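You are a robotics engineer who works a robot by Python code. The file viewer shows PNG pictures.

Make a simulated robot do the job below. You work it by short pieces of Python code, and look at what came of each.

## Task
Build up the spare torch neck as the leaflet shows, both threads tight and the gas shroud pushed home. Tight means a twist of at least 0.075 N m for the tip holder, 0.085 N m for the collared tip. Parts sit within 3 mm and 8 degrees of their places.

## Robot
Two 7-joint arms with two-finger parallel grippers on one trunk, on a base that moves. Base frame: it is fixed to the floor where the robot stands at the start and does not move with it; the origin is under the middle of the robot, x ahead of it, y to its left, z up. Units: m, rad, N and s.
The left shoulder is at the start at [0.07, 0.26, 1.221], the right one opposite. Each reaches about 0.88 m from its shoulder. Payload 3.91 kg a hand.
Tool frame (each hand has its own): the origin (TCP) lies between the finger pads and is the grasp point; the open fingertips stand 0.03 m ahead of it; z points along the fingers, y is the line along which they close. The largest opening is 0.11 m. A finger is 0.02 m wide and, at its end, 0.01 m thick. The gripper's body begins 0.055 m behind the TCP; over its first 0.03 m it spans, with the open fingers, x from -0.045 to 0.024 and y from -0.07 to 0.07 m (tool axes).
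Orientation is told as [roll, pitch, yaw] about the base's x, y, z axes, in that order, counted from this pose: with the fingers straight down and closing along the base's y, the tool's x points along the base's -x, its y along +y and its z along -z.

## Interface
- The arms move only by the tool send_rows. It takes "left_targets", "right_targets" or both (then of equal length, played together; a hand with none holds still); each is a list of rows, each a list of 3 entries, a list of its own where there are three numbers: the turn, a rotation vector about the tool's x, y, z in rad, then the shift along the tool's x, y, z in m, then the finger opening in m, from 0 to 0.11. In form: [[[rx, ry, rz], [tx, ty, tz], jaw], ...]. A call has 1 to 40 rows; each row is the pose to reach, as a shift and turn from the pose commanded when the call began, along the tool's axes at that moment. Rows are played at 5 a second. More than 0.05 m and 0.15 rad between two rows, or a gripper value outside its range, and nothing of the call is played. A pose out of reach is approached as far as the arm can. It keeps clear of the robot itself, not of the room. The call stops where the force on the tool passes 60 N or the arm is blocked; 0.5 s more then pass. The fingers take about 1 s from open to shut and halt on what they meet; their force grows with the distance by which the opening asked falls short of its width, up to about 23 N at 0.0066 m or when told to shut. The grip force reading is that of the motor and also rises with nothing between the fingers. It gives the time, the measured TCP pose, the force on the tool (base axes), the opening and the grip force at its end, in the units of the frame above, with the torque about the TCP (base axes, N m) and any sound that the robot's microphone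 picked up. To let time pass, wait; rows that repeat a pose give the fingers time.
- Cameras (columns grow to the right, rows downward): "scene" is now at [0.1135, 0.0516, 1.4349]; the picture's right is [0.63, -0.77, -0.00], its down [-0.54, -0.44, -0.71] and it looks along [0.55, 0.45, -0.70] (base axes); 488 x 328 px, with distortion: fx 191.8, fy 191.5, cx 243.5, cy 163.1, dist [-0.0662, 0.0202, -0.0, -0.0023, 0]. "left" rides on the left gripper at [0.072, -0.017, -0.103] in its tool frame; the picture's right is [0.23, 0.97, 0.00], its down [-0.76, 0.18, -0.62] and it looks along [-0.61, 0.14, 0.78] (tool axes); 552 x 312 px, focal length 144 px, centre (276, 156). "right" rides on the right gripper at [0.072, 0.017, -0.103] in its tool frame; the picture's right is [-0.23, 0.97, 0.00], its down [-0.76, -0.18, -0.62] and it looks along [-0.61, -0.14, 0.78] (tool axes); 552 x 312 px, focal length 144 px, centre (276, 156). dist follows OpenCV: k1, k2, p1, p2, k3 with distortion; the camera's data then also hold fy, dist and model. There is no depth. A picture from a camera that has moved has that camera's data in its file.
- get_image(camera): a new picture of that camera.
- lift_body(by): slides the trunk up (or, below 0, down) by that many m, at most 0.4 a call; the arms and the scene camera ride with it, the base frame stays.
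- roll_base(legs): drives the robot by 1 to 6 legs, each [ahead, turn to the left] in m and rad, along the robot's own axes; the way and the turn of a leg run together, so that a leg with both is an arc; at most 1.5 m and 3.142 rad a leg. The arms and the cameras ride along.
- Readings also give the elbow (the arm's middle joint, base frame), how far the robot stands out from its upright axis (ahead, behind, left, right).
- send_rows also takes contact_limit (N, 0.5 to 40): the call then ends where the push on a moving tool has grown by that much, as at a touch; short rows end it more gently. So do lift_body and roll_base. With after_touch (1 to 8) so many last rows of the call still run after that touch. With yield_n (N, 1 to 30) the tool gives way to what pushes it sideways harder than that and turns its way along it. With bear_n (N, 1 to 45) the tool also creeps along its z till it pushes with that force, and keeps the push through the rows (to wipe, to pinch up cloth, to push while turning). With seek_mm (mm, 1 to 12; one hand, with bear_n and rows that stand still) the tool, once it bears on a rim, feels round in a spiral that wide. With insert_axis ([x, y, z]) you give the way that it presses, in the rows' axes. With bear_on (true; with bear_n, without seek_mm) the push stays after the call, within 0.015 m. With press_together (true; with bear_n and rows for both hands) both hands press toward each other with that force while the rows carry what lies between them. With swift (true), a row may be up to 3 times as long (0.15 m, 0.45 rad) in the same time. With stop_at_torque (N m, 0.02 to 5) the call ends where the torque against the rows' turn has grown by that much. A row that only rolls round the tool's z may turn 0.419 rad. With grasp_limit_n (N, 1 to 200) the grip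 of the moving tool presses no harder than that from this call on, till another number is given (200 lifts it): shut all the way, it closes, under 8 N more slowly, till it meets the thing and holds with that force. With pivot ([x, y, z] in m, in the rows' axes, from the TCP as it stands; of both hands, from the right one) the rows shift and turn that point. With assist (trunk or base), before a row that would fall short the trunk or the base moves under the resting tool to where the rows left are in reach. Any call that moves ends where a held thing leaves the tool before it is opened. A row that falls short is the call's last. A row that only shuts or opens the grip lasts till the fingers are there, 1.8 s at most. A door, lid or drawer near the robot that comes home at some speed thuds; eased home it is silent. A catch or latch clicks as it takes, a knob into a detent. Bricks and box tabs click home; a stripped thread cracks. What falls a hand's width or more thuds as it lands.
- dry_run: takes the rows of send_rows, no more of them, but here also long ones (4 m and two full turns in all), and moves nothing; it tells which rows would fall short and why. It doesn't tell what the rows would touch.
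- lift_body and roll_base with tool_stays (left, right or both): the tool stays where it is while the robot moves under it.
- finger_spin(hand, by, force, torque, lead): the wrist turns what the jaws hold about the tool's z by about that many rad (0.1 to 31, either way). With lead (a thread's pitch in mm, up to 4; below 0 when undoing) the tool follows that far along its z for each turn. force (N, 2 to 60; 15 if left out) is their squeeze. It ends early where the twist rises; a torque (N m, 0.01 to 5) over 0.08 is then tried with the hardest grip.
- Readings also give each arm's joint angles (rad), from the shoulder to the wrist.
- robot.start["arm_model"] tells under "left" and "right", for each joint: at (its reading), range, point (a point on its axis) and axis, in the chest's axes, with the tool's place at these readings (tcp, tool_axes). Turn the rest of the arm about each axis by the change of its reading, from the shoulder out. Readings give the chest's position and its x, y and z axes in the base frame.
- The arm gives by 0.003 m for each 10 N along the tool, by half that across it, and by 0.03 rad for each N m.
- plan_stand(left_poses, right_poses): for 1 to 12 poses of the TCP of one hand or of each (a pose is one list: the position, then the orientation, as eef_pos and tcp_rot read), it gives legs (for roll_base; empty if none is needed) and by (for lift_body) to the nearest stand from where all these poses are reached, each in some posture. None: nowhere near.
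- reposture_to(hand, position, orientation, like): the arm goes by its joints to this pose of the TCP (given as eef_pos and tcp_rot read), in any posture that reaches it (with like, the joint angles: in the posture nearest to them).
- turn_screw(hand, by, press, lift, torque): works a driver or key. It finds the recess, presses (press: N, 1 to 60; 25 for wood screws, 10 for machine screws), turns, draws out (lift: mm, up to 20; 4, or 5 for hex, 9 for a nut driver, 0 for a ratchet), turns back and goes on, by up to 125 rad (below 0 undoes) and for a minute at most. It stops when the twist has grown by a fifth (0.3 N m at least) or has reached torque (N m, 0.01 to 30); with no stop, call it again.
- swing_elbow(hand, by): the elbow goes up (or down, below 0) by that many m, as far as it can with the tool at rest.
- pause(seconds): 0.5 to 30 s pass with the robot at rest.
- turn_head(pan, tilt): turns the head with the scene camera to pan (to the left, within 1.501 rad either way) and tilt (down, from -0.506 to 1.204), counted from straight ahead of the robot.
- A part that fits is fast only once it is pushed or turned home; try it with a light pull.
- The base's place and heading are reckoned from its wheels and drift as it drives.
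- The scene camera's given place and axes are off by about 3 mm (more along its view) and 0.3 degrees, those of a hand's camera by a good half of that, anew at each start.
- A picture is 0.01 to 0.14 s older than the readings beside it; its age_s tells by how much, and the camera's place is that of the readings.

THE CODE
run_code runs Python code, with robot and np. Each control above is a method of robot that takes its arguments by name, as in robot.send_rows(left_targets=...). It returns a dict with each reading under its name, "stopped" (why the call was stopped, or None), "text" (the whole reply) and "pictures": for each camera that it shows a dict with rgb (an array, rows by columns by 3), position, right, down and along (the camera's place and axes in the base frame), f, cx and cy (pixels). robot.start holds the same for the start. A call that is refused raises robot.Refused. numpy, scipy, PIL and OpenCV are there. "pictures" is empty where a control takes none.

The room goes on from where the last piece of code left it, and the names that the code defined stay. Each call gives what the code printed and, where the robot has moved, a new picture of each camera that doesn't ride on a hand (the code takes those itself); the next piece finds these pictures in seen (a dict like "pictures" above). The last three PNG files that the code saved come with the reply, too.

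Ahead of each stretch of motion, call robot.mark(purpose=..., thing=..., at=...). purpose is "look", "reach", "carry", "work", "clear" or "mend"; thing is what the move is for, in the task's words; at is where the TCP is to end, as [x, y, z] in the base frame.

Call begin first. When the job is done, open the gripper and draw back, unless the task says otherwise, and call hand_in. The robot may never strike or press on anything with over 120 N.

Request:
begin()

```text
The code runs in /workdir/runs/start0.
time_s: 0.0
left_eef_pos: [0.4203, 0.4954, 1.2202]
left_tcp_rot: [0.001, 0.001, 0.0]
left_force: [-1.0, 0.6, -0.2]
left_moment: [-0.01, 0.02, 0.03]
left_opening: 0.1097
left_finger_force: 0.1
left_joint angles: [-0.229, 2.435, 0.222, 1.785, -1.229, 0.784, 2.131]
left_elbow: [0.1657, 0.4974, 1.4984]
right_eef_pos: [0.4535, -0.3584, 1.1815]
right_tcp_rot: [0.0, 0.0, 0.001]
right_force: [0.3, 0.0, -0.2]
right_moment: [-0.02, -0.01, 0.01]
right_opening: 0.11
right_finger_force: 0.0
right_joint angles: [2.489, 0.778, -2.164, 1.943, -1.459, 0.609, 2.576]
right_elbow: [0.2559, -0.5068, 1.4377]
trunk travel left (down, up): [-0.731, 0.209]
robot x, y, heading: [-0.0021, -0.0024, -0.0]
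stands out: [0.507, 0.284, 0.58, 0.588]
chest position: [-0.0002, -0.0003, 1.221]
chest axes: [[1.0, 0.0, -0.0001], [0.0, 1.0, 0.0], [0.0001, 0.0, 1.0]]
head pan, tilt: [0.684, 0.778]
at 0 s; pictures: scene
```

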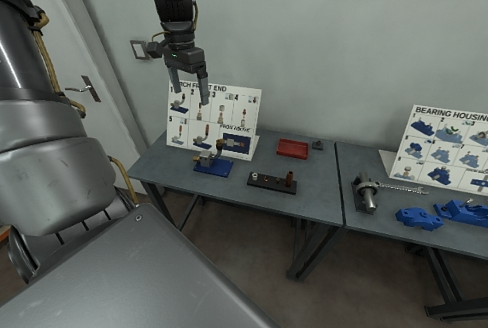

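```python
from PIL import Image
import json
print(robot.start.keys())
print(robot.start['text'])
print(robot.start['arm_model'])
def save(p,name,s=3,box=None):
    im=Image.fromarray(p['rgb'])
    if box: im=im.crop(box)
    im=im.resize((int(im.width*s),int(im.height*s)),Image.BICUBIC)
    im.save(name)
P={}
for c in ['scene','left','right']:
    r=robot.get_image(camera=c)
    P[c]=r['pictures'][c]
    print(c,{k:v for k,v in P[c].items() if k!='rgb'})
save(P['scene'],'a.png',7,(140,70,340,210))
save(P['left'],'b.png',2.5)
save(P['right'],'c.png',2.5)
```

```text
dict_keys(['stopped', 'text', 'time_s', 'left_eef_pos', 'left_tcp_rot', 'left_force', 'left_moment', 'left_opening', 'left_finger_force', 'left_joint angles', 'left_elbow', 'right_eef_pos', 'right_tcp_rot', 'right_force', 'right_moment', 'right_opening', 'right_finger_force', 'right_joint angles', 'right_elbow', 'trunk travel left (down, up)', 'robot x, y, heading', 'stands out', 'chest position', 'chest axes', 'head pan, tilt', 'pictures', 'arm_model'])
time_s: 0.0
left_eef_pos: [0.4203, 0.4954, 1.2202]
left_tcp_rot: [0.001, 0.001, 0.0]
left_force: [-1.0, 0.6, -0.2]
left_moment: [-0.01, 0.02, 0.03]
left_opening: 0.1097
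left_finger_force: 0.1
left_joint angles: [-0.229, 2.435, 0.222, 1.785, -1.229, 0.784, 2.131]
left_elbow: [0.1657, 0.4974, 1.4984]
right_eef_pos: [0.4535, -0.3584, 1.1815]
right_tcp_rot: [0.0, 0.0, 0.001]
right_force: [0.3, 0.0, -0.2]
right_moment: [-0.02, -0.01, 0.01]
right_opening: 0.11
right_finger_force: 0.0
right_joint angles: [2.489, 0.778, -2.164, 1.943, -1.459, 0.609, 2.576]
right_elbow: [0.2559, -0.5068, 1.4377]
trunk travel left (down, up): [-0.731, 0.209]
robot x, y, heading: [-0.0021, -0.0024, -0.0]
stands out: [0.507, 0.284, 0.58, 0.588]
chest position: [-0.0002, -0.0003, 1.221]
chest axes: [[1.0, 0.0, -0.0001], [0.0, 1.0, 0.0], [0.0001, 0.0, 1.0]]
head pan, tilt: [0.684, 0.778]
{'left': {'at': [-0.22811, 2.43439, 0.22148, 1.78495, -1.22941, 0.78418, 2.13192], 'range': [[-1.15192, 2.96706], [-0.40143, 2.56563], [-2.56563, 2.56563], [0.03491, 2.51327], [-1.46608, 1.46608], [-2.00713, 2.00713], [-3.00197, 3.00197]], 'point': [[0.0698, 0.1877, 0.0001], [0.0698, 0.2601, 0.0001], [0.0893, 0.3339, 0.0842], [0.1653, 0.5008, 0.2778], [0.3913, 0.4495, 0.2447], [0.4205, 0.4958, 0.1898], [0.4205, 0.4958, 0.1348]], 'axis': [[0.0, -1.0, 0.0], [0.9741, 0.0, -0.226], [-0.1718, -0.6497, -0.7405], [0.0707, 0.7416, -0.6671], [-0.3767, -0.5994, -0.7063], [-0.8467, 0.5321, -0.0001], [-0.0001, 0.0, 1.0]], 'slides': [False, False, False, False, False, False, False], 'tcp': [0.4205, 0.4958, -0.0002], 'tool_axes': [[-1.0, 0.0001, -0.0001], [0.0001, 1.0, 0.0], [0.0001, 0.0, -1.0]]}, 'right': {'at': [2.48919, 0.77824, -2.16386, 1.94255, -1.45997, 0.60912, 2.57593], 'range': [[-1.15192, 2.96706], [-0.40143, 2.56563], [-2.56563, 2.56563], [0.03491, 2.51327], [-1.46608, 1.46608], [-2.00713, 2.00713], [-3.00197, 3.00197]], 'point': [[0.0698, -0.1878, 0.0001], [0.0698, -0.2602, 0.0001], [0.1189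, -0.3399, 0.0643], [0.2581, -0.5075, 0.2181], [0.4156, -0.3343, 0.2148], [0.4531, -0.3581, 0.1512], [0.4531, -0.358, 0.0962]], 'axis': [[0.0, -1.0, 0.0], [0.7947, 0.0, -0.607], [0.4323, -0.702, 0.566], [-0.4209, 0.398, 0.8152], [0.6924, -0.4396, 0.5721], [0.5359, 0.8443, 0.0002], [0.0001, 0.0001, -1.0]], 'slides': [False, False, False, False, False, False, False], 'tcp': [0.4531, -0.358, -0.0388], 'tool_axes': [[-1.0, -0.0001, -0.0001], [-0.0001, 1.0, 0.0001], [0.0001, 0.0001, -1.0]]}}
scene {'position': array([0.1135, 0.0516, 1.4349]), 'right': array([ 6.322e-01, -7.748e-01, -1.000e-04]), 'down': array([-0.5444, -0.4442, -0.7115]), 'along': array([ 0.5513,  0.4499, -0.7026]), 'f': 191.8, 'cx': 243.5, 'cy': 163.1, 'fy': 191.5, 'dist': array([-0.0662,  0.0202, -0.    , -0.0023,  0.    ]), 'model': 'radial', 'age_s': 0.029}
left {'position': array([0.3492, 0.4786, 1.3225]), 'right': array([-2.264e-01,  9.741e-01, -6.000e-04]), 'down': array([0.7606, 0.1772, 0.6246]), 'along': array([ 0.6084,  0.141 , -0.7809]), 'f': 143.9, 'cx': 276.0, 'cy': 156.0, 'age_s': 0.03}
right {'position': array([ 0.382 , -0.3414,  1.2846]), 'right': array([ 2.266e-01,  9.740e-01, -4.000e-04]), 'down': array([ 0.7622, -0.1772,  0.6227]), 'along': array([ 0.6064, -0.1414, -0.7826]), 'f': 143.9, 'cx': 276.0, 'cy': 156.0, 'age_s': 0.042}
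at 0 s; pictures: a.png, b.png, c.png
```

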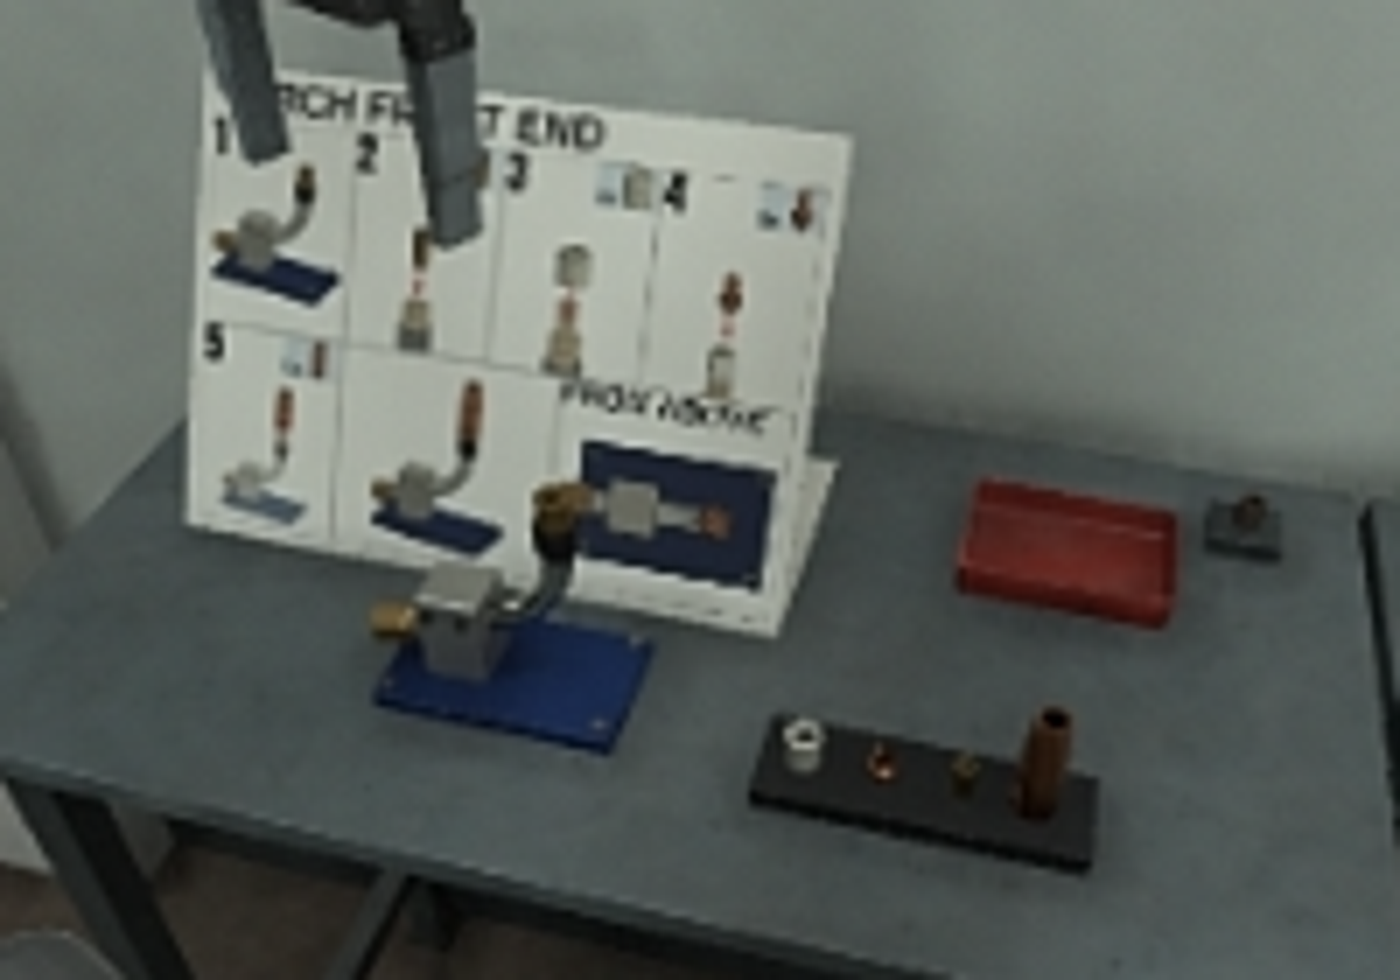

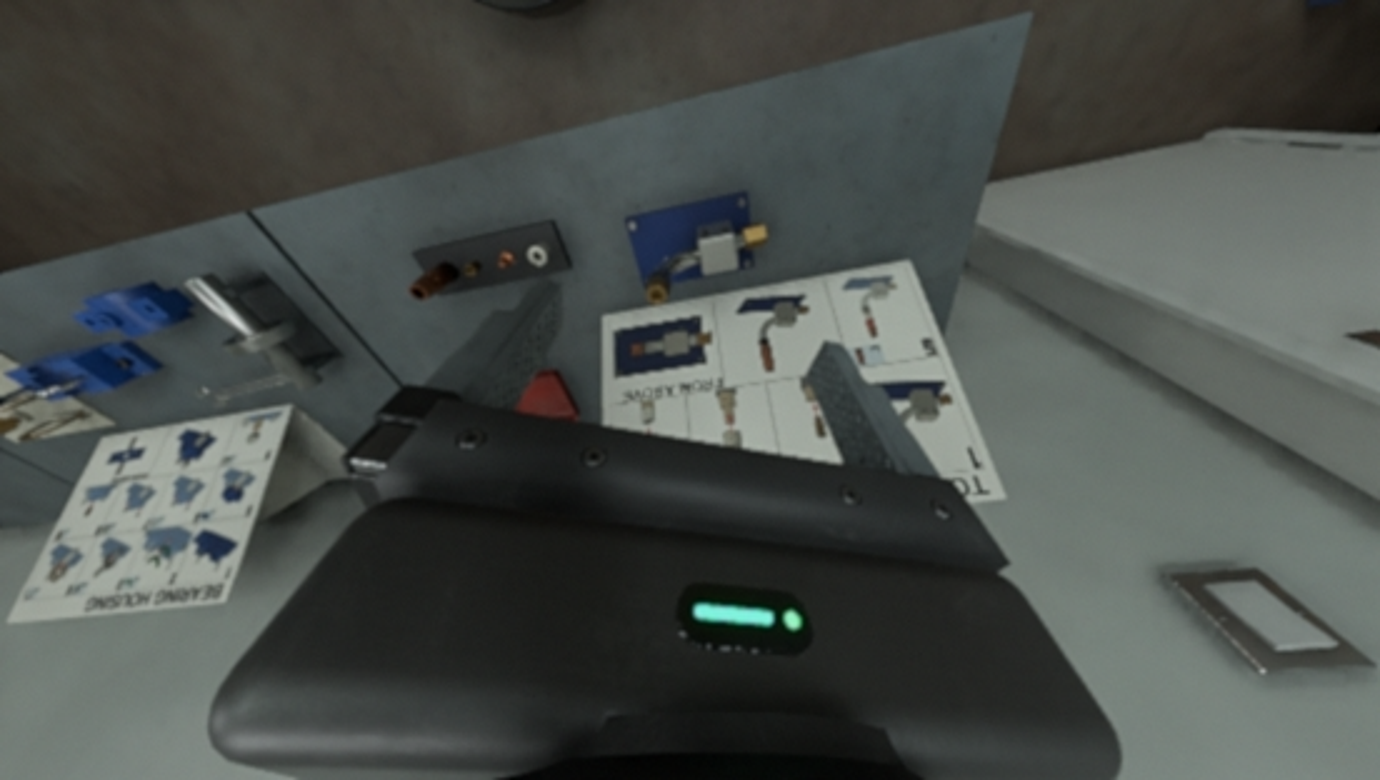

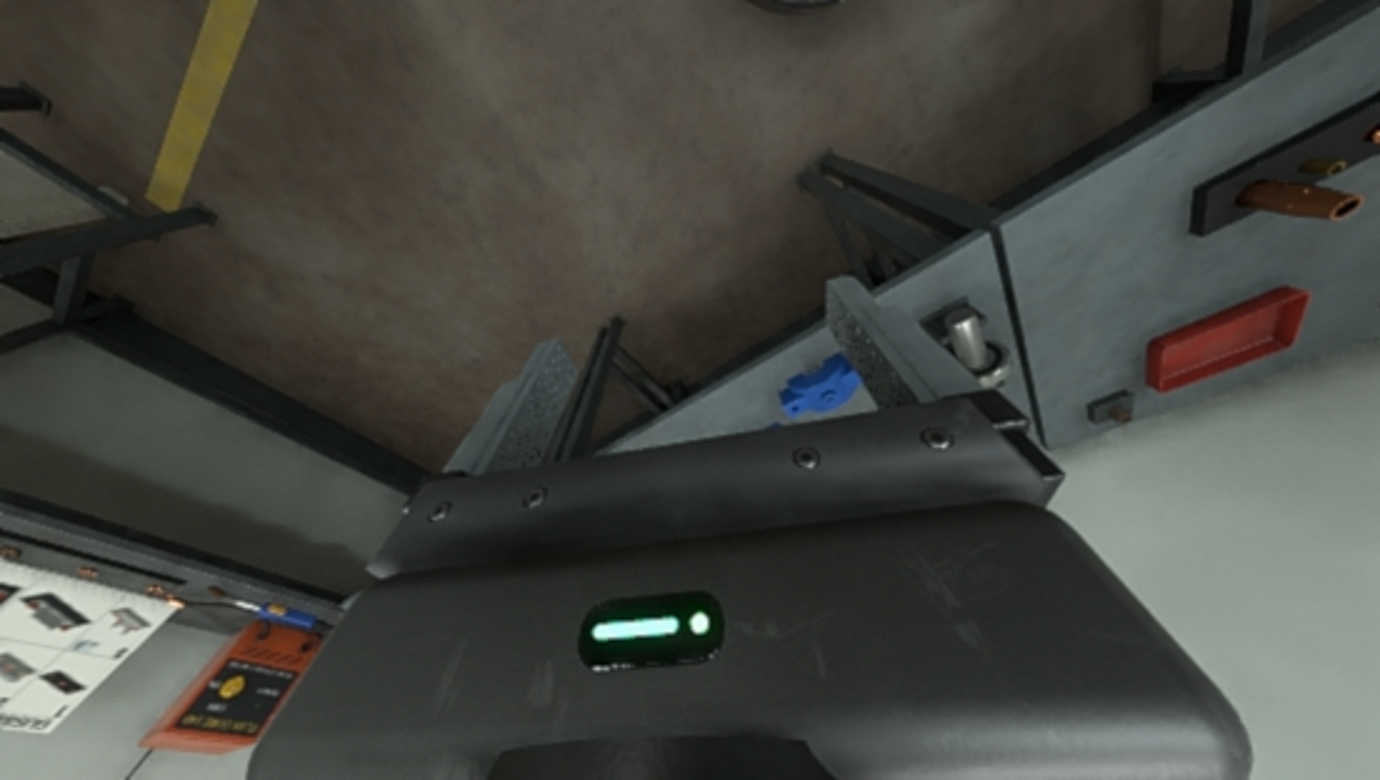

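```python
import cv2
def grab(c,n=6):
    ims=[]
    for i in range(n):
        p=robot.get_image(camera=c)['pictures'][c]
        ims.append(p['rgb'].astype(float))
    p=dict(p); p['rgbf']=np.mean(ims,0); p['rgb']=np.clip(p['rgbf']+.5,0,255).astype(np.uint8)
    return p
def zoom(p,name,box,s=10,grid=True,gain=1.0,rot=False,pts=None):
    x0,y0,x1,y1=box
    a=p['rgbf'] if 'rgbf' in p else p['rgb'].astype(float)
    a=a[y0:y1,x0:x1]
    a=255*(np.clip(a*gain,0,255)/255)
    b=cv2.resize(a.astype(np.float32),None,fx=s,fy=s,interpolation=cv2.INTER_CUBIC)
    b=np.clip(b,0,255).astype(np.uint8).copy()
    if grid:
        st=10 if s>=6 else 20
        for x in range((x0+st-1)//st*st,x1,st):
            X=int((x-x0+.5)*s); cv2.line(b,(X,0),(X,12),(255,255,0),1); cv2.putText(b,str(x),(X+2,24),0,0.45,(255,255,0),1)
            for y in range((y0+st-1)//st*st,y1,st):
                Y=int((y-y0+.5)*s); cv2.circle(b,(X,Y),1,(255,255,0),-1)
        for y in range((y0+st-1)//st*st,y1,st):
            Y=int((y-y0+.5)*s); cv2.line(b,(0,Y),(12,Y),(255,255,0),1); cv2.putText(b,str(y),(14,Y+4),0,0.45,(255,255,0),1)
    if pts is not None:
        for (u,v) in pts:
            cv2.circle(b,(int(round((u-x0+.5)*s)),int(round((v-y0+.5)*s))),1,(0,255,0),-1)
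    if rot: b=b[::-1,::-1]
    Image.fromarray(b).save(name)
def ray(p,u,v):
    if 'dist' in p:
        K=np.array([[p['f'],0,p['cx']],[0,p['fy'],p['cy']],[0,0,1]])
        x,y=cv2.undistortPoints(np.array([[[u,v]]],float),K,np.array(p['dist']))[0,0]
    else:
        x,y=(u-p['cx'])/p['f'],(v-p['cy'])/p['f']
    d=x*np.array(p['right'])+y*np.array(p['down'])+np.array(p['along'])
    return np.array(p['position']),d/np.linalg.norm(d)
def proj(p,X):
    X=np.atleast_2d(X)-np.array(p['position'])
    c=np.stack([X@p['right'],X@p['down'],X@p['along']],1)
    if 'dist' in p:
        K=np.array([[p['f'],0,p['cx']],[0,p['fy'],p['cy']],[0,0,1]])
        return cv2.projectPoints(c,np.zeros(3),np.zeros(3),K,np.array(p['dist']))[0][:,0]
    return np.stack([p['cx']+p['f']*c[:,0]/c[:,2],p['cy']+p['f']*c[:,1]/c[:,2]],1)
def tri(obs):
    A=np.zeros((3,3));b=np.zeros(3);R=[]
    for p,u,v in obs:
        o,d=ray(p,u,v);M=np.eye(3)-np.outer(d,d);A+=M;b+=M@o;R.append((o,M))
    X=np.linalg.solve(A,b)
    return X,[float(np.linalg.norm(M@(X-o))) for o,M in R]
def onz(p,u,v,z):
    o,d=ray(p,u,v);return o+d*(z-o[2])/d[2]
np.set_printoptions(precision=4,suppress=True)
S0=grab('scene');L0=grab('left');R0=grab('right')
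zoom(S0,'a.png',(185,130,310,200),12,gain=1.4)
zoom(L0,'b.png',(155,65,320,135),9,gain=1.4)
zoom(S0,'c.png',(160,75,270,165),12,grid=False,gain=1.2)
print(robot.get_image(camera='scene')['text'])
```

```text
taken
at 0 s; pictures: a.png, b.png, c.png
```

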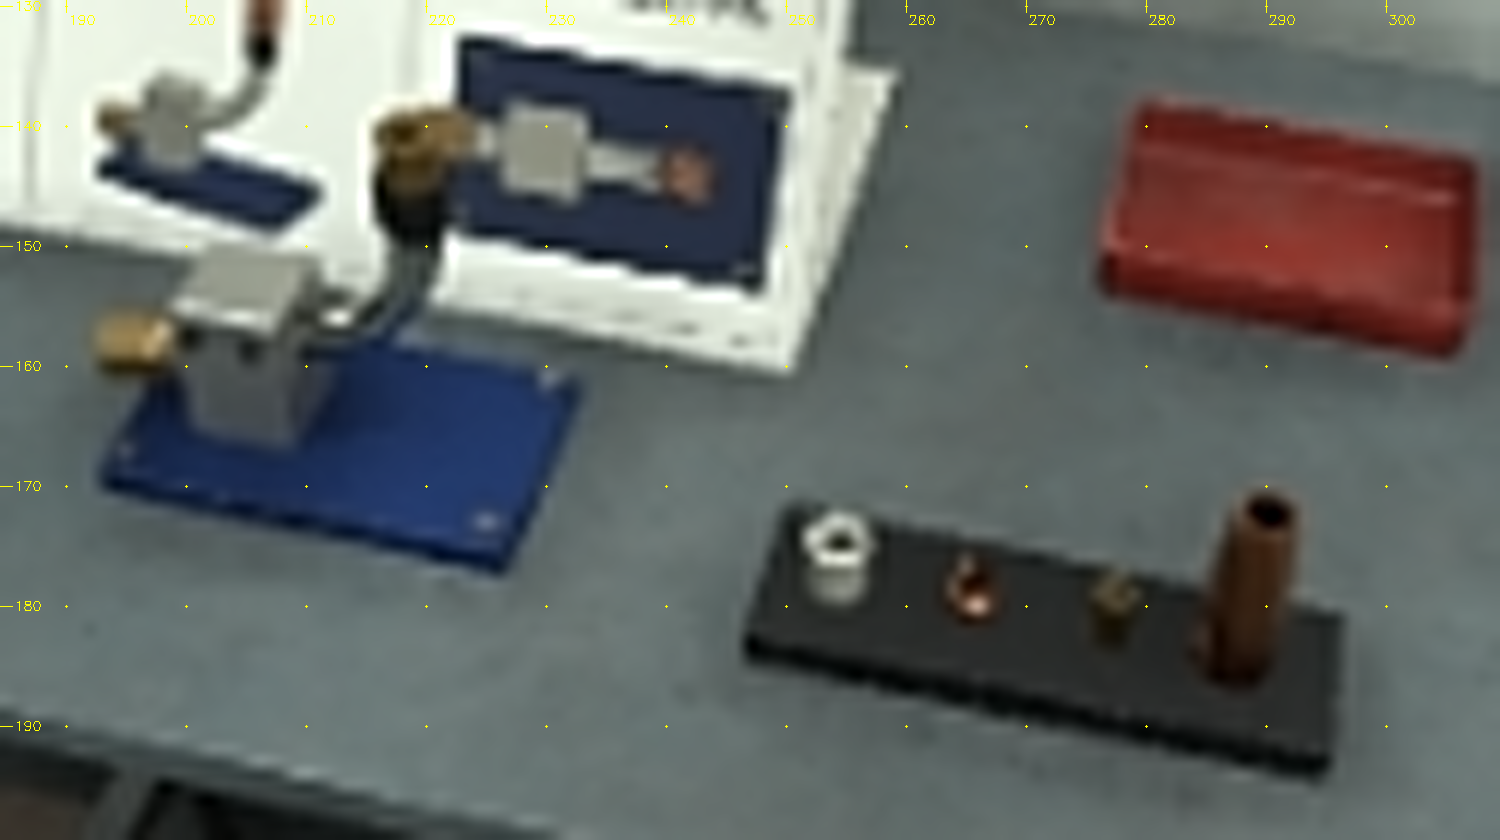

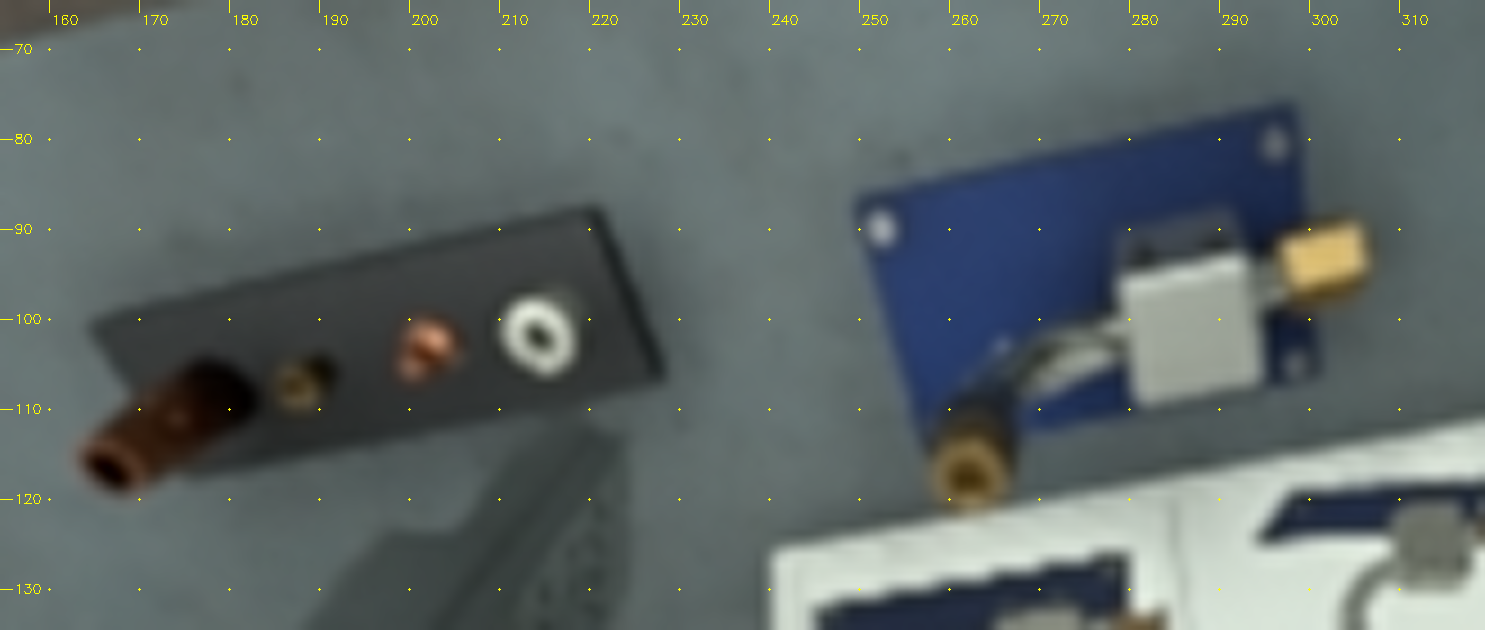

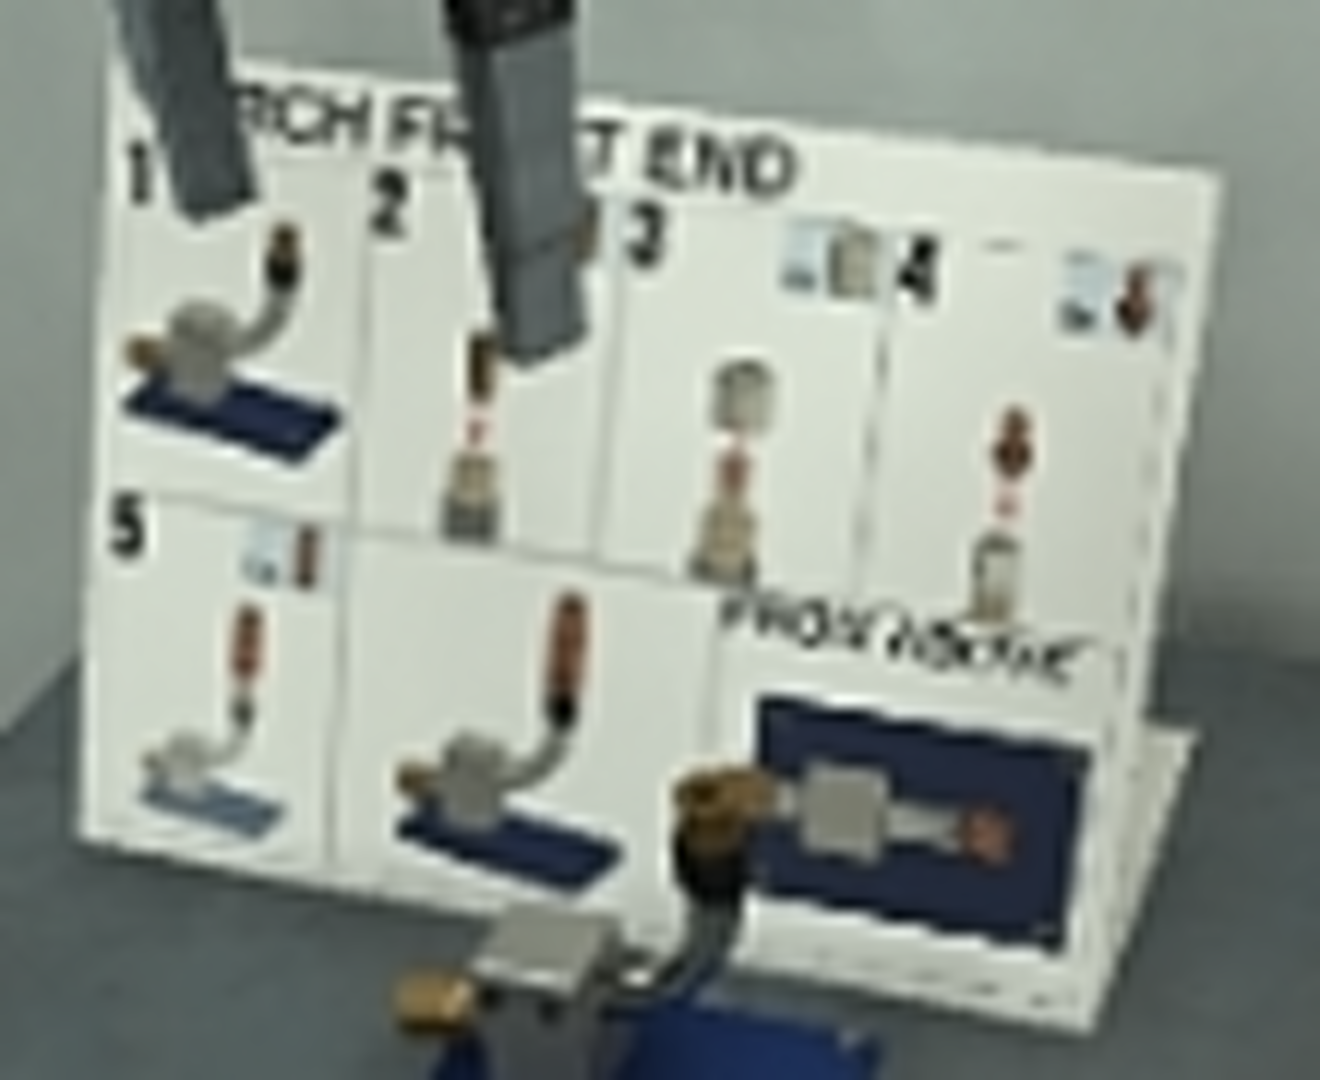

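```python
pairs={'neck':((218.3,140.6),(262.1,117.4)),'diff':((254.4,174.6),(214.4,101.9)),'tip':((265.4,176.2),(200.2,105.8)),'holder':((277.5,178.8),(187.4,107.7)),'shroud':((290.3,172.1),(166.6,116.4)),
'screwFR':((225.1,172.9),(252.4,90)),'screwFL':((195,167),(296.2,80.4)),'trayFL':((246.4,182.3),(219.7,87.8)),'trayFR':((295.5,192.5),(164.3,100.5)),'trayBL':((250,171),(226.6,107)),'leafBR':((250.5,160.7),(240.2,125.5)),'blockFL':((198.5,155.2),(292.8,92.7)),'blockFR':((207.3,156.9),(279,95.3))}
for k,(a,b) in pairs.items():
    print(k,*tri([(S0,*a),(L0,*b)]))
print('leaf BL',tri([(S0,166,144.5),(L0,363,104)]))
print('leaf TL',tri([(S0,169,79.5),(L0,401.5,198.5)]))
zoom(R0,'a.png',(420,20,552,180),7,gain=1.4)
zoom(S0,'b.png',(110,110,380,290),5,gain=1.4)
```

```text
neck [0.4931 0.4793 0.9968] [0.0024150215596929914, 0.0024150215596931953]
diff [0.5275 0.3319 0.8833] [0.0030632143245092275, 0.0030632143245093277]
tip [0.5457 0.2921 0.888 ] [0.004489969203643402, 0.004489969203643558]
holder [0.5645 0.2507 0.8843] [0.002551991068038429, 0.0025519910680384646]
shroud [0.5808 0.2145 0.9325] [0.0020857520138650837, 0.002085752013865127]
screwFR [0.4731 0.4371 0.8658] [0.0031393753229373446, 0.0031393753229374093]
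screwFL [0.4188 0.5564 0.8651] [0.003754045843875565, 0.0037540458438756366]
trayFL [0.4901 0.3417 0.8636] [0.00262011418109323, 0.002620114181093313]
trayFR [0.5687 0.1709 0.8604] [0.0023708696949590164, 0.0023708696949590186]
trayBL [0.5411 0.3642 0.87  ] [0.002555238771592392, 0.002555238771592568]
leafBR [0.6034 0.4087 0.855 ] [0.0032845290287416068, 0.0032845290287417408]
blockFL [0.4406 0.547  0.9213] [0.002815051736414437, 0.002815051736414469]
blockFR [0.4557 0.5128 0.9211] [0.002314694918245851, 0.0023146949182459497]
leaf BL (array([0.4367, 0.7922, 0.8529]), [0.005114440818689763, 0.005114440818689635])
leaf TL (array([0.5652, 0.8383, 1.1167]), [0.0028284598116784803, 0.0028284598116785427])
at 0 s; pictures: a.png, b.png
```

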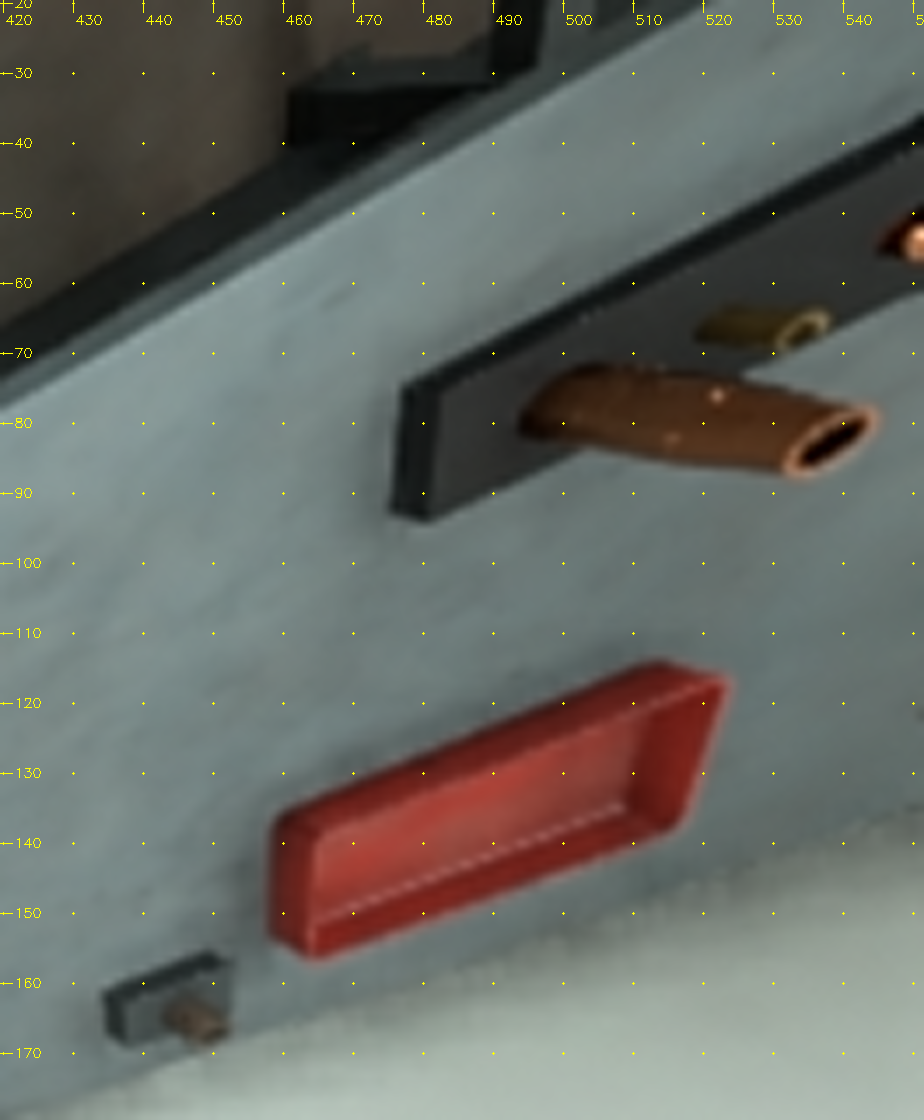

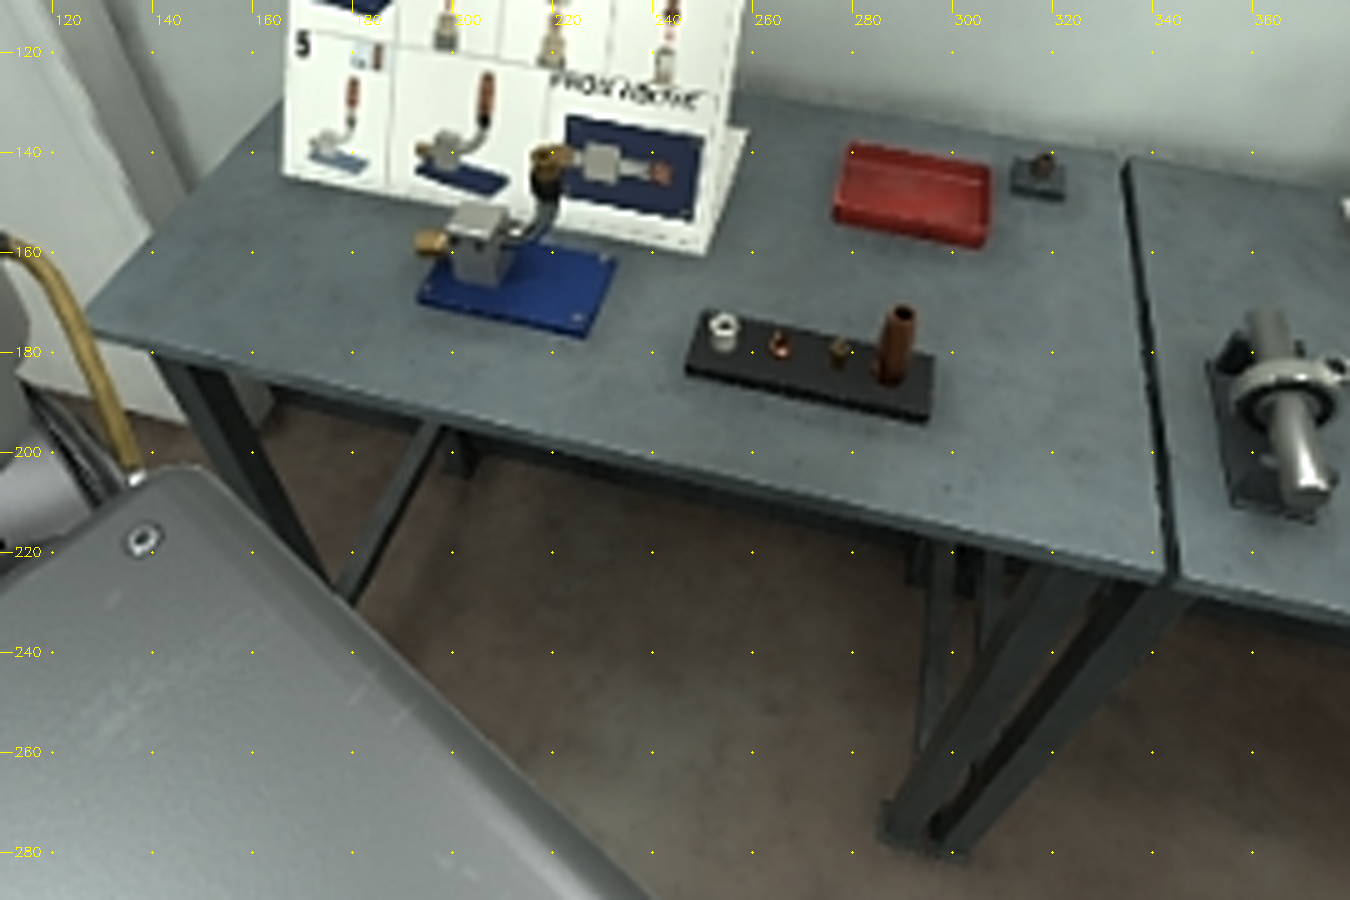

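```python
from scipy.spatial.transform import Rotation as Rot, Slerp
from scipy.optimize import least_squares
RT0=np.diag([-1.,1,-1])
def Rof(rpy): return Rot.from_euler('xyz',rpy).as_matrix()@RT0
def rpyof(R): return Rot.from_matrix(R@RT0).as_euler('xyz')
last=robot.start
cmd={'p':np.array(last['left_eef_pos']),'R':Rof(last['left_tcp_rot']),'j':0.11}
def sync(r):
    global last
    last=r; cmd['p']=np.array(r['left_eef_pos']); cmd['R']=Rof(r['left_tcp_rot'])
def row(p,R,j):
    return [Rot.from_matrix(cmd['R'].T@R).as_rotvec().tolist(),(cmd['R'].T@(np.array(p)-cmd['p'])).tolist(),float(j)]
def show(r):
    for k in ['stopped','time_s','left_eef_pos','left_tcp_rot','left_force','left_moment','left_opening','left_finger_force','left_joint angles','chest position','robot x, y, heading']:
        print(k,r.get(k))
    for l in r['text'].split('\n'):
        if not l.split(':')[0] in robot.start: print('>>',l)
print(tri([(S0,277.5,178.8),(L0,187.9,108.2),(R0,534.6,67.2)]))
print(tri([(S0,290.3,172.1),(L0,167.1,116.9),(R0,538.8,83.1)]))
print(tri([(L0,187.9,108.2),(R0,534.6,67.2)]))
print(tri([(L0,167.1,116.9),(R0,538.8,83.1)]))
print(tri([(S0,218.3,140.6),(L0,262.6,117.9)]))
for yaw in [-1.14,0,0.43]:
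    R=Rof([0,0,yaw])
    rows=[row([0.5645,0.2507,0.99],R,.04),row([0.5645,0.2507,0.90],R,.04),row([0.5645,0.2507,1.05],R,.04),row([0.493,0.479,1.07],R,.04),row([0.493,0.479,1.03],R,.04),row([0.493,0.479,1.03],Rof([0,0,yaw-1.5]),.04)]
    print(yaw,robot.dry_run(left_targets=rows)['text'])
```

```text
(array([0.5678, 0.2511, 0.8816]), [0.0036568233729745063, 0.002275422232739883, 0.0015812327299881968])
(array([0.5843, 0.2146, 0.9303]), [0.003386734192213801, 0.001771568508049434, 0.0019070090469839815])
(array([0.569 , 0.2498, 0.8829]), [0.00011168247828596914, 0.00011168247828564203])
(array([0.5854, 0.2134, 0.9315]), [0.00032211426368305534, 0.00032211426368284826])
(array([0.4946, 0.4807, 0.9953]), [0.002583780931090999, 0.0025837809310910505])
-1.14 left hand would fall short: row 1, 2, 3 (row 1: joint 1, 2 at its end (1 is at the shoulder); short by 0.045 m and 0.14 rad; another posture of the arm reaches the last pose; with assist the robot looks for a place from which the rows are in reach)
0 left hand would fall short: row 1, 2, 3 (row 1: joint 1, 2 at its end (1 is at the shoulder); short by 0.045 m and 0.0 rad; another posture of the arm reaches the last pose; with assist the robot looks for a place from which the rows are in reach)
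0.43 left hand would fall short: row 1, 2, 3 (row 1: joint 1, 2, 7 at its end (1 is at the shoulder); short by 0.055 m and 0.07 rad; another posture of the arm reaches the last pose; with assist the robot looks for a place from which the rows are in reach)
at 0 s; pictures: scene
```

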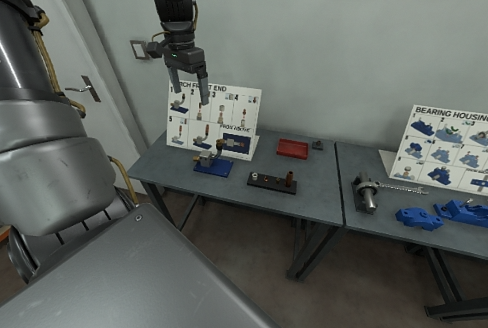

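```python
AM=robot.start['arm_model']['left']
lo,hi=np.array(AM['range']).T
def fk(q,chest=np.array([-0.0002,-0.0003,1.221]),AM=AM):
    R=np.eye(3);t=np.zeros(3);pts=[]
    for i in range(7):
        a=np.array(AM['axis'][i]);a=a/np.linalg.norm(a);p=np.array(AM['point'][i])
        pts.append(R@p+t+chest)
        Ri=Rot.from_rotvec(a*(q[i]-AM['at'][i])).as_matrix()
        t=t+R@(p-Ri@p);R=R@Ri
    return R@np.array(AM['tcp'])+t+chest,R@np.array(AM['tool_axes']).T,pts
q0=np.array(robot.start['left_joint angles'])
print(fk(q0)[:2])
def ik(p,R,qi,dz=0,w=0.003):
    ch=np.array([0,0,1.221+dz])
    def f(q):
        P,RR,_=fk(q,ch)
        return np.r_[(P-p)*3,Rot.from_matrix(R.T@RR).as_rotvec(),w*((q-(lo+hi)/2)/((hi-lo)/2))**4]
    s=least_squares(f,np.clip(qi,lo+1e-3,hi-1e-3),bounds=(lo,hi),max_nfev=150)
    return s.x,np.linalg.norm(s.fun[:6]),np.min(np.minimum(s.x-lo,hi-s.x)),fk(s.x,ch)[2][3]
for dz in [0,-0.1,-0.2,-0.3]:
    for nm,p in [('holder',[0.568,0.25,0.90]),('shroud',[0.585,0.214,0.93]),('neck',[0.495,0.48,1.03]),('neckhi',[0.495,0.48,1.14])]:
        for qi in [q0,np.array([0.8,0.6,-0.5,1.5,0,0.5,0]),np.array([1.5,0.8,1.5,1.5,0,0.5,0])]:
            q,e,m,el=ik(np.array(p),Rof([0,0,-1.14]),qi,dz)
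            print(dz,nm,q.round(2),round(e,4),round(m,2),el.round(2))
print(robot.plan_stand(left_poses=[[0.568,0.25,0.90,0,0,-1.14],[0.585,0.214,0.93,0,0,-1.14],[0.495,0.48,1.03,0,0,-1.14],[0.495,0.48,1.14,0,0,-1.14]])['text'])
```

```text
(array([0.4205, 0.4953, 1.2207]), array([[-1.    ,  0.0019, -0.0001],
       [ 0.0019,  1.    ,  0.0005],
       [ 0.0001,  0.0005, -1.    ]]))
0 holder [-1.15  2.57  0.73  1.82 -0.8   0.17  1.61] 0.2106 0.0 [0.38 0.45 1.33]
0 holder [ 1.72  0.47 -2.08  1.54 -1.13  0.15  1.5 ] 0.0 0.33 [0.42 0.41 1.26]
0 holder [ 1.9  -0.39  2.47  1.6   0.79  0.28  2.39] 0.0 0.01 [0.42 0.13 1.31]
0 shroud [-1.15  2.57  0.85  1.81 -0.89  0.2   1.63] 0.2532 0.0 [0.38 0.45 1.34]
0 shroud [ 1.79  0.37 -2.1   1.48 -1.14  0.24  1.54] 0.0 0.33 [0.43 0.37 1.28]
0 shroud [ 1.97 -0.4   2.57  1.54  0.75  0.39  2.46] 0.0053 0.0 [0.41 0.13 1.34]
0 neck [-0.77  2.32  0.43  1.74 -1.    0.42  1.17] 0.0 0.25 [0.28 0.53 1.39]
0 neck [-0.77  2.32  0.43  1.74 -1.    0.42  1.17] 0.0 0.25 [0.28 0.53 1.39]
0 neck [ 2.08 -0.04  2.08  1.74  1.01  0.42  1.88] 0.0 0.36 [0.41 0.27 1.39]
0 neckhi [-0.56  2.41  0.4   1.66 -1.14  0.64  1.08] 0.0 0.16 [0.25 0.5  1.45]
0 neckhi [-0.56  2.41  0.4   1.66 -1.14  0.64  1.08] 0.0 0.16 [0.25 0.5  1.45]
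0 neckhi [ 2.31 -0.04  2.07  1.68  1.02  0.68  1.93] 0.0 0.36 [0.36 0.27 1.46]
-0.1 holder [-1.15  2.57  1.02  1.74 -1.15  0.28  1.57] 0.0986 0.0 [0.38 0.44 1.24]
-0.1 holder [ 1.97  0.46 -2.15  1.62 -1.16  0.33  1.56] 0.0 0.31 [0.4  0.41 1.24]
-0.1 holder [ 2.12 -0.39  2.48  1.67  0.85  0.44  2.37] 0.0 0.01 [0.39 0.13 1.29]
-0.1 shroud [-1.15  2.57  1.14  1.73 -1.22  0.29  1.58] 0.1704 0.0 [0.38 0.44 1.24]
-0.1 shroud [ 2.02  0.35 -2.17  1.53 -1.15  0.43  1.58] 0.0 0.31 [0.41 0.37 1.26]
-0.1 shroud [ 2.18 -0.4   2.57  1.58  0.84  0.55  2.47] 0.0021 0.0 [0.38 0.13 1.3 ]
-0.1 neck [-0.58  2.4   0.4   1.68 -1.13  0.62  1.09] 0.0 0.17 [0.25 0.51 1.35]
-0.1 neck [-0.58  2.4   0.4   1.68 -1.13  0.62  1.09] 0.0 0.17 [0.25 0.51 1.35]
-0.1 neck [ 2.29 -0.04  2.07  1.69  1.02  0.66  1.92] 0.0 0.36 [0.37 0.27 1.36]
-0.1 neckhi [-0.45  2.57  0.32  1.48 -1.27  0.89  0.89] 0.0 0.0 [0.24 0.46 1.4 ]
-0.1 neckhi [-0.45  2.57  0.32  1.48 -1.27  0.89  0.89] 0.0 0.0 [0.24 0.46 1.4 ]
-0.1 neckhi [2.5  0.01 2.13 1.52 1.07 0.96 2.07] 0.0 0.4 [0.31 0.29 1.41]
-0.2 holder [-1.13  2.57  1.3   1.65 -1.47  0.36  1.48] 0.077 0.0 [0.37 0.44 1.16]
-0.2 holder [ 2.2   0.42 -2.23  1.6  -1.18  0.55  1.53] 0.0 0.28 [0.37 0.39 1.21]
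-0.2 holder [ 2.3  -0.38  2.46  1.63  0.96  0.63  2.42] 0.0 0.02 [0.35 0.14 1.24]
-0.2 shroud [-1.11  2.57  1.36  1.66 -1.47  0.37  1.51] 0.1729 0.0 [0.37 0.44 1.16]
-0.2 shroud [ 2.23  0.29 -2.25  1.47 -1.18  0.66  1.52] 0.0 0.29 [0.37 0.35 1.23]
-0.2 shroud [ 2.33 -0.39  2.51  1.51  1.02  0.72  2.58] 0.0 0.01 [0.35 0.13 1.25]
-0.2 neck [-0.46  2.55  0.33  1.5  -1.25  0.86  0.92] 0.0 0.02 [0.24 0.46 1.29]
-0.2 neck [-0.46  2.55  0.33  1.5  -1.25  0.86  0.92] 0.0 0.02 [0.24 0.46 1.29]
-0.2 neck [ 2.48 -0.    2.12  1.54  1.06  0.92  2.05] 0.0 0.4 [0.31 0.29 1.31]
-0.2 neckhi [-0.35  2.57  0.4   1.38 -1.47  0.91  0.73] 0.1369 0.0 [0.21 0.46 1.32]
-0.2 neckhi [-0.35  2.57  0.4   1.38 -1.47  0.91  0.73] 0.1369 0.0 [0.21 0.46 1.32]
-0.2 neckhi [2.69 0.16 2.38 1.26 1.02 1.34 2.26] 0.0 0.18 [0.25 0.34 1.35]
-0.3 holder [-0.89  2.57  1.21  1.63 -1.47  0.54  1.44] 0.1459 0.0 [0.34 0.44 1.12]
-0.3 holder [ 2.39  0.32 -2.34  1.47 -1.22  0.81  1.41] 0.0 0.22 [0.33 0.36 1.18]
-0.3 holder [ 2.45 -0.31  2.47  1.49  1.1   0.86  2.57] 0.0 0.09 [0.32 0.16 1.19]
-0.3 shroud [-0.89  2.57  1.29  1.63 -1.47  0.54  1.48] 0.244 0.0 [0.33 0.44 1.12]
-0.3 shroud [ 2.41  0.17 -2.4   1.3  -1.22  0.95  1.37] 0.0 0.16 [0.34 0.3  1.19]
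-0.3 shroud [ 2.45 -0.28  2.57  1.31  1.19  0.97  2.79] 0.0 0.0 [0.32 0.17 1.19]
-0.3 neck [-0.37  2.57  0.4   1.38 -1.47  0.91  0.73] 0.118 0.0 [0.21 0.46 1.21]
-0.3 neck [-0.37  2.57  0.4   1.38 -1.47  0.91  0.73] 0.118 0.0 [0.21 0.46 1.21]
-0.3 neck [2.67 0.14 2.34 1.29 1.04 1.29 2.25] 0.0 0.22 [0.26 0.33 1.24]
-0.3 neckhi [-0.23  2.57  0.4   1.37 -1.47  0.94  0.73] 0.3327 0.0 [0.17 0.46 1.23]
-0.3 neckhi [-0.23  2.57  0.4   1.37 -1.47  0.94  0.73] 0.3327 0.0 [0.17 0.46 1.23]
-0.3 neckhi [2.83 0.2  2.57 1.13 0.68 1.59 2.08] 0.0897 0.0 [0.21 0.35 1.26]
legs: []
by: 0.0
at 0 s; pictures: scene
```

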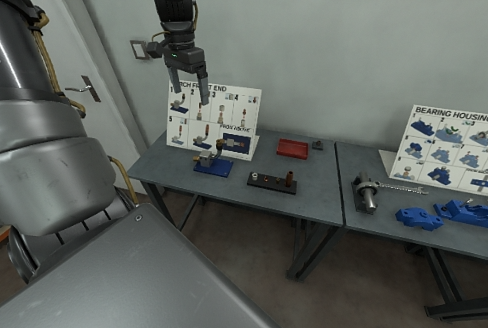

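```python
def Rz(a): return Rot.from_euler('z',a).as_matrix()
for h,dz in [(-0.3,0),(-0.4,0),(-0.5,0),(-0.6,0),(-0.5,-0.1),(-0.4,0.1)]:
    for nm,p in [('holder',[0.568,0.25,0.90]),('holderhi',[0.55,0.3,1.05]),('shroud',[0.585,0.214,0.93]),('shroudhi',[0.57,0.25,1.05]),('neck',[0.495,0.48,1.03]),('neckhi',[0.495,0.48,1.14])]:
        q,e,m,el=ik(Rz(-h)@np.array(p),Rof([0,0,-1.14-h]),q0,dz)
        print(h,dz,nm,q.round(2),round(e,4),round(m,2),el.round(2))
print('A')
for nm,p in [('holder',[0.568,0.25,0.90]),('holderhi',[0.55,0.3,1.05]),('shroud',[0.585,0.214,0.93]),('shroudhi',[0.57,0.25,1.05]),('neck',[0.495,0.48,1.03]),('neckhi',[0.495,0.48,1.14])]:
    q,e,m,el=ik(np.array(p),Rof([0,0,-1.14]),np.array([2,0.7,-2.2,1.54,-1.13,0.15,1.5]),0)
    print(nm,q.round(2),round(e,4),round(m,2),el.round(2))
print('table edge',onz(S0,127,173,.85),onz(S0,343,225,.85))
print('right side',onz(R0,0,200,.85),onz(R0,135,240,.85),onz(R0,85,85,0),onz(R0,18,40,0))
```

```text
-0.3 0 holder [-1.08  2.39  0.46  1.91 -0.76  0.11  1.73] 0.0 0.07 [0.33 0.51 1.33]
-0.3 0 holderhi [-0.6   2.27  0.4   2.02 -1.03  0.36  1.63] 0.0 0.3 [0.24 0.54 1.41]
-0.3 0 shroud [-1.07  2.44  0.58  1.87 -0.85  0.18  1.77] 0.0 0.08 [0.35 0.49 1.34]
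-0.3 0 shroudhi [-0.74  2.35  0.56  1.96 -1.05  0.38  1.71] 0.0 0.22 [0.28 0.52 1.41]
-0.3 0 neck [-0.09  2.12 -0.35  1.95 -0.96  0.36  1.15] 0.0 0.44 [0.12 0.59 1.41]
-0.3 0 neckhi [ 0.03  2.29 -0.29  1.88 -1.09  0.61  1.07] 0.0 0.28 [0.09 0.55 1.46]
-0.4 0 holder [-0.97  2.27  0.32  1.99 -0.73  0.06  1.73] 0.0 0.18 [0.29 0.54 1.34]
-0.4 0 holderhi [-0.39  2.19  0.16  2.1  -1.02  0.34  1.63] 0.0 0.37 [0.18 0.57 1.42]
-0.4 0 shroud [-0.97  2.32  0.43  1.96 -0.82  0.14  1.79] 0.0 0.18 [0.31 0.53 1.35]
-0.4 0 shroudhi [-0.57  2.25  0.37  2.05 -1.03  0.36  1.73] 0.0 0.31 [0.23 0.55 1.41]
-0.4 0 neck [ 0.18  2.14 -0.66  1.98 -0.95  0.34  1.11] 0.0 0.43 [0.06 0.59 1.41]
-0.4 0 neckhi [ 0.23  2.31 -0.53  1.91 -1.1   0.6   1.03] 0.0 0.26 [0.04 0.55 1.46]
-0.5 0 holder [-0.83  2.12  0.17  2.06 -0.76  0.02  1.71] 0.0 0.32 [0.24 0.58 1.34]
-0.5 0 holderhi [-0.13  2.16 -0.14  2.16 -1.01  0.33  1.61] 0.0 0.35 [0.13 0.58 1.42]
-0.5 0 shroud [-0.84  2.2   0.28  2.04 -0.82  0.1   1.79] 0.0 0.31 [0.26 0.56 1.35]
-0.5 0 shroudhi [-0.35  2.18  0.12  2.12 -1.02  0.34  1.73] 0.0 0.38 [0.17 0.57 1.42]
-0.5 0 neck [ 0.42  2.19 -0.95  2.   -0.95  0.34  1.05] 0.0 0.38 [0.   0.58 1.41]
-0.5 0 neckhi [ 0.41  2.36 -0.75  1.93 -1.12  0.59  0.98] 0.0 0.21 [-0.01  0.54  1.46]
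-0.6 0 holder [-0.58  1.95 -0.04  2.11 -0.86 -0.03  1.67] 0.0 0.4 [0.17 0.61 1.32]
-0.6 0 holderhi [ 0.14  2.16 -0.45  2.21 -1.    0.31  1.58] 0.0 0.31 [0.07 0.58 1.42]
-0.6 0 shroud [-0.64  2.06  0.09  2.1  -0.87  0.05  1.77] 0.0 0.41 [0.2  0.59 1.35]
-0.6 0 shroudhi [-0.09  2.16 -0.18  2.18 -1.    0.32  1.71] 0.0 0.33 [0.12 0.58 1.42]
-0.6 0 neck [ 0.62  2.27 -1.18  1.99 -0.96  0.34  0.99] 0.0 0.3 [-0.05  0.57  1.41]
-0.6 0 neckhi [ 0.56  2.42 -0.94  1.92 -1.14  0.58  0.91] 0.0 0.14 [-0.06  0.53  1.46]
-0.5 -0.1 holder [-0.49  2.13  0.14  2.13 -0.96  0.21  1.74] 0.0 0.38 [0.19 0.58 1.29]
-0.5 -0.1 holderhi [ 0.02  2.3  -0.08  2.08 -1.12  0.59  1.54] 0.0 0.27 [0.1  0.54 1.37]
-0.5 -0.1 shroud [-0.55  2.21  0.29  2.08 -1.    0.3   1.8 ] 0.0 0.36 [0.22 0.56 1.3 ]
-0.5 -0.1 shroudhi [-0.16  2.31  0.13  2.05 -1.12  0.6   1.66] 0.0 0.26 [0.14 0.54 1.37]
-0.5 -0.1 neck [ 0.41  2.34 -0.76  1.94 -1.1   0.57  0.99] 0.0 0.22 [-0.01  0.55  1.36]
-0.5 -0.1 neckhi [ 0.31  2.51 -0.62  1.75 -1.25  0.83  0.8 ] 0.0 0.06 [0.   0.5  1.41]
-0.4 0.1 holder [-1.15  2.5  -0.    1.91 -0.23 -0.    1.8 ] 0.0751 0.0 [0.36 0.49 1.42]
-0.4 0.1 holderhi [-0.69  2.13  0.19  2.07 -0.88  0.12  1.63] 0.0 0.44 [0.22 0.58 1.46]
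-0.4 0.1 shroud [-1.15  2.57  0.09  1.87 -0.31  0.06  1.88] 0.0223 0.0 [0.37 0.46 1.42]
-0.4 0.1 shroudhi [-0.84  2.24  0.35  2.03 -0.86  0.14  1.73] 0.0 0.32 [0.27 0.55 1.46]
-0.4 0.1 neck [ 0.03  1.97 -0.72  1.94 -0.81  0.15  1.11] 0.0 0.57 [0.09 0.62 1.45]
-0.4 0.1 neckhi [ 0.19  2.16 -0.65  1.98 -0.96  0.37  1.11] 0.0 0.41 [0.06 0.59 1.52]
A
holder [ 1.72  0.47 -2.08  1.54 -1.13  0.15  1.5 ] 0.0 0.33 [0.42 0.41 1.26]
holderhi [ 2.12  0.57 -2.21  1.7  -1.19  0.41  1.49] 0.0 0.27 [0.36 0.44 1.38]
shroud [ 1.79  0.37 -2.1   1.48 -1.14  0.24  1.54] 0.0 0.33 [0.43 0.37 1.28]
shroudhi [ 2.08  0.44 -2.19  1.61 -1.17  0.44  1.55] 0.0 0.3 [0.39 0.4  1.38]
neck [ 2.2   0.96 -2.33  1.7  -1.31  0.31  1.08] 0.0 0.16 [0.27 0.56 1.34]
neckhi [ 2.48  0.83 -2.5   1.62 -1.37  0.55  1.  ] 0.0 0.07 [0.25 0.53 1.42]
table edge [0.2174 0.7675 0.85  ] [ 0.5546 -0.0173  0.85  ]
right side [ 0.6795 -1.8579  0.85  ] [ 1.2428 -1.5861  0.85  ] [ 0.2989 -1.9296  0.    ] [-0.0325 -2.0873  0.    ]
at 0 s; pictures: none, as the robot has not moved
```

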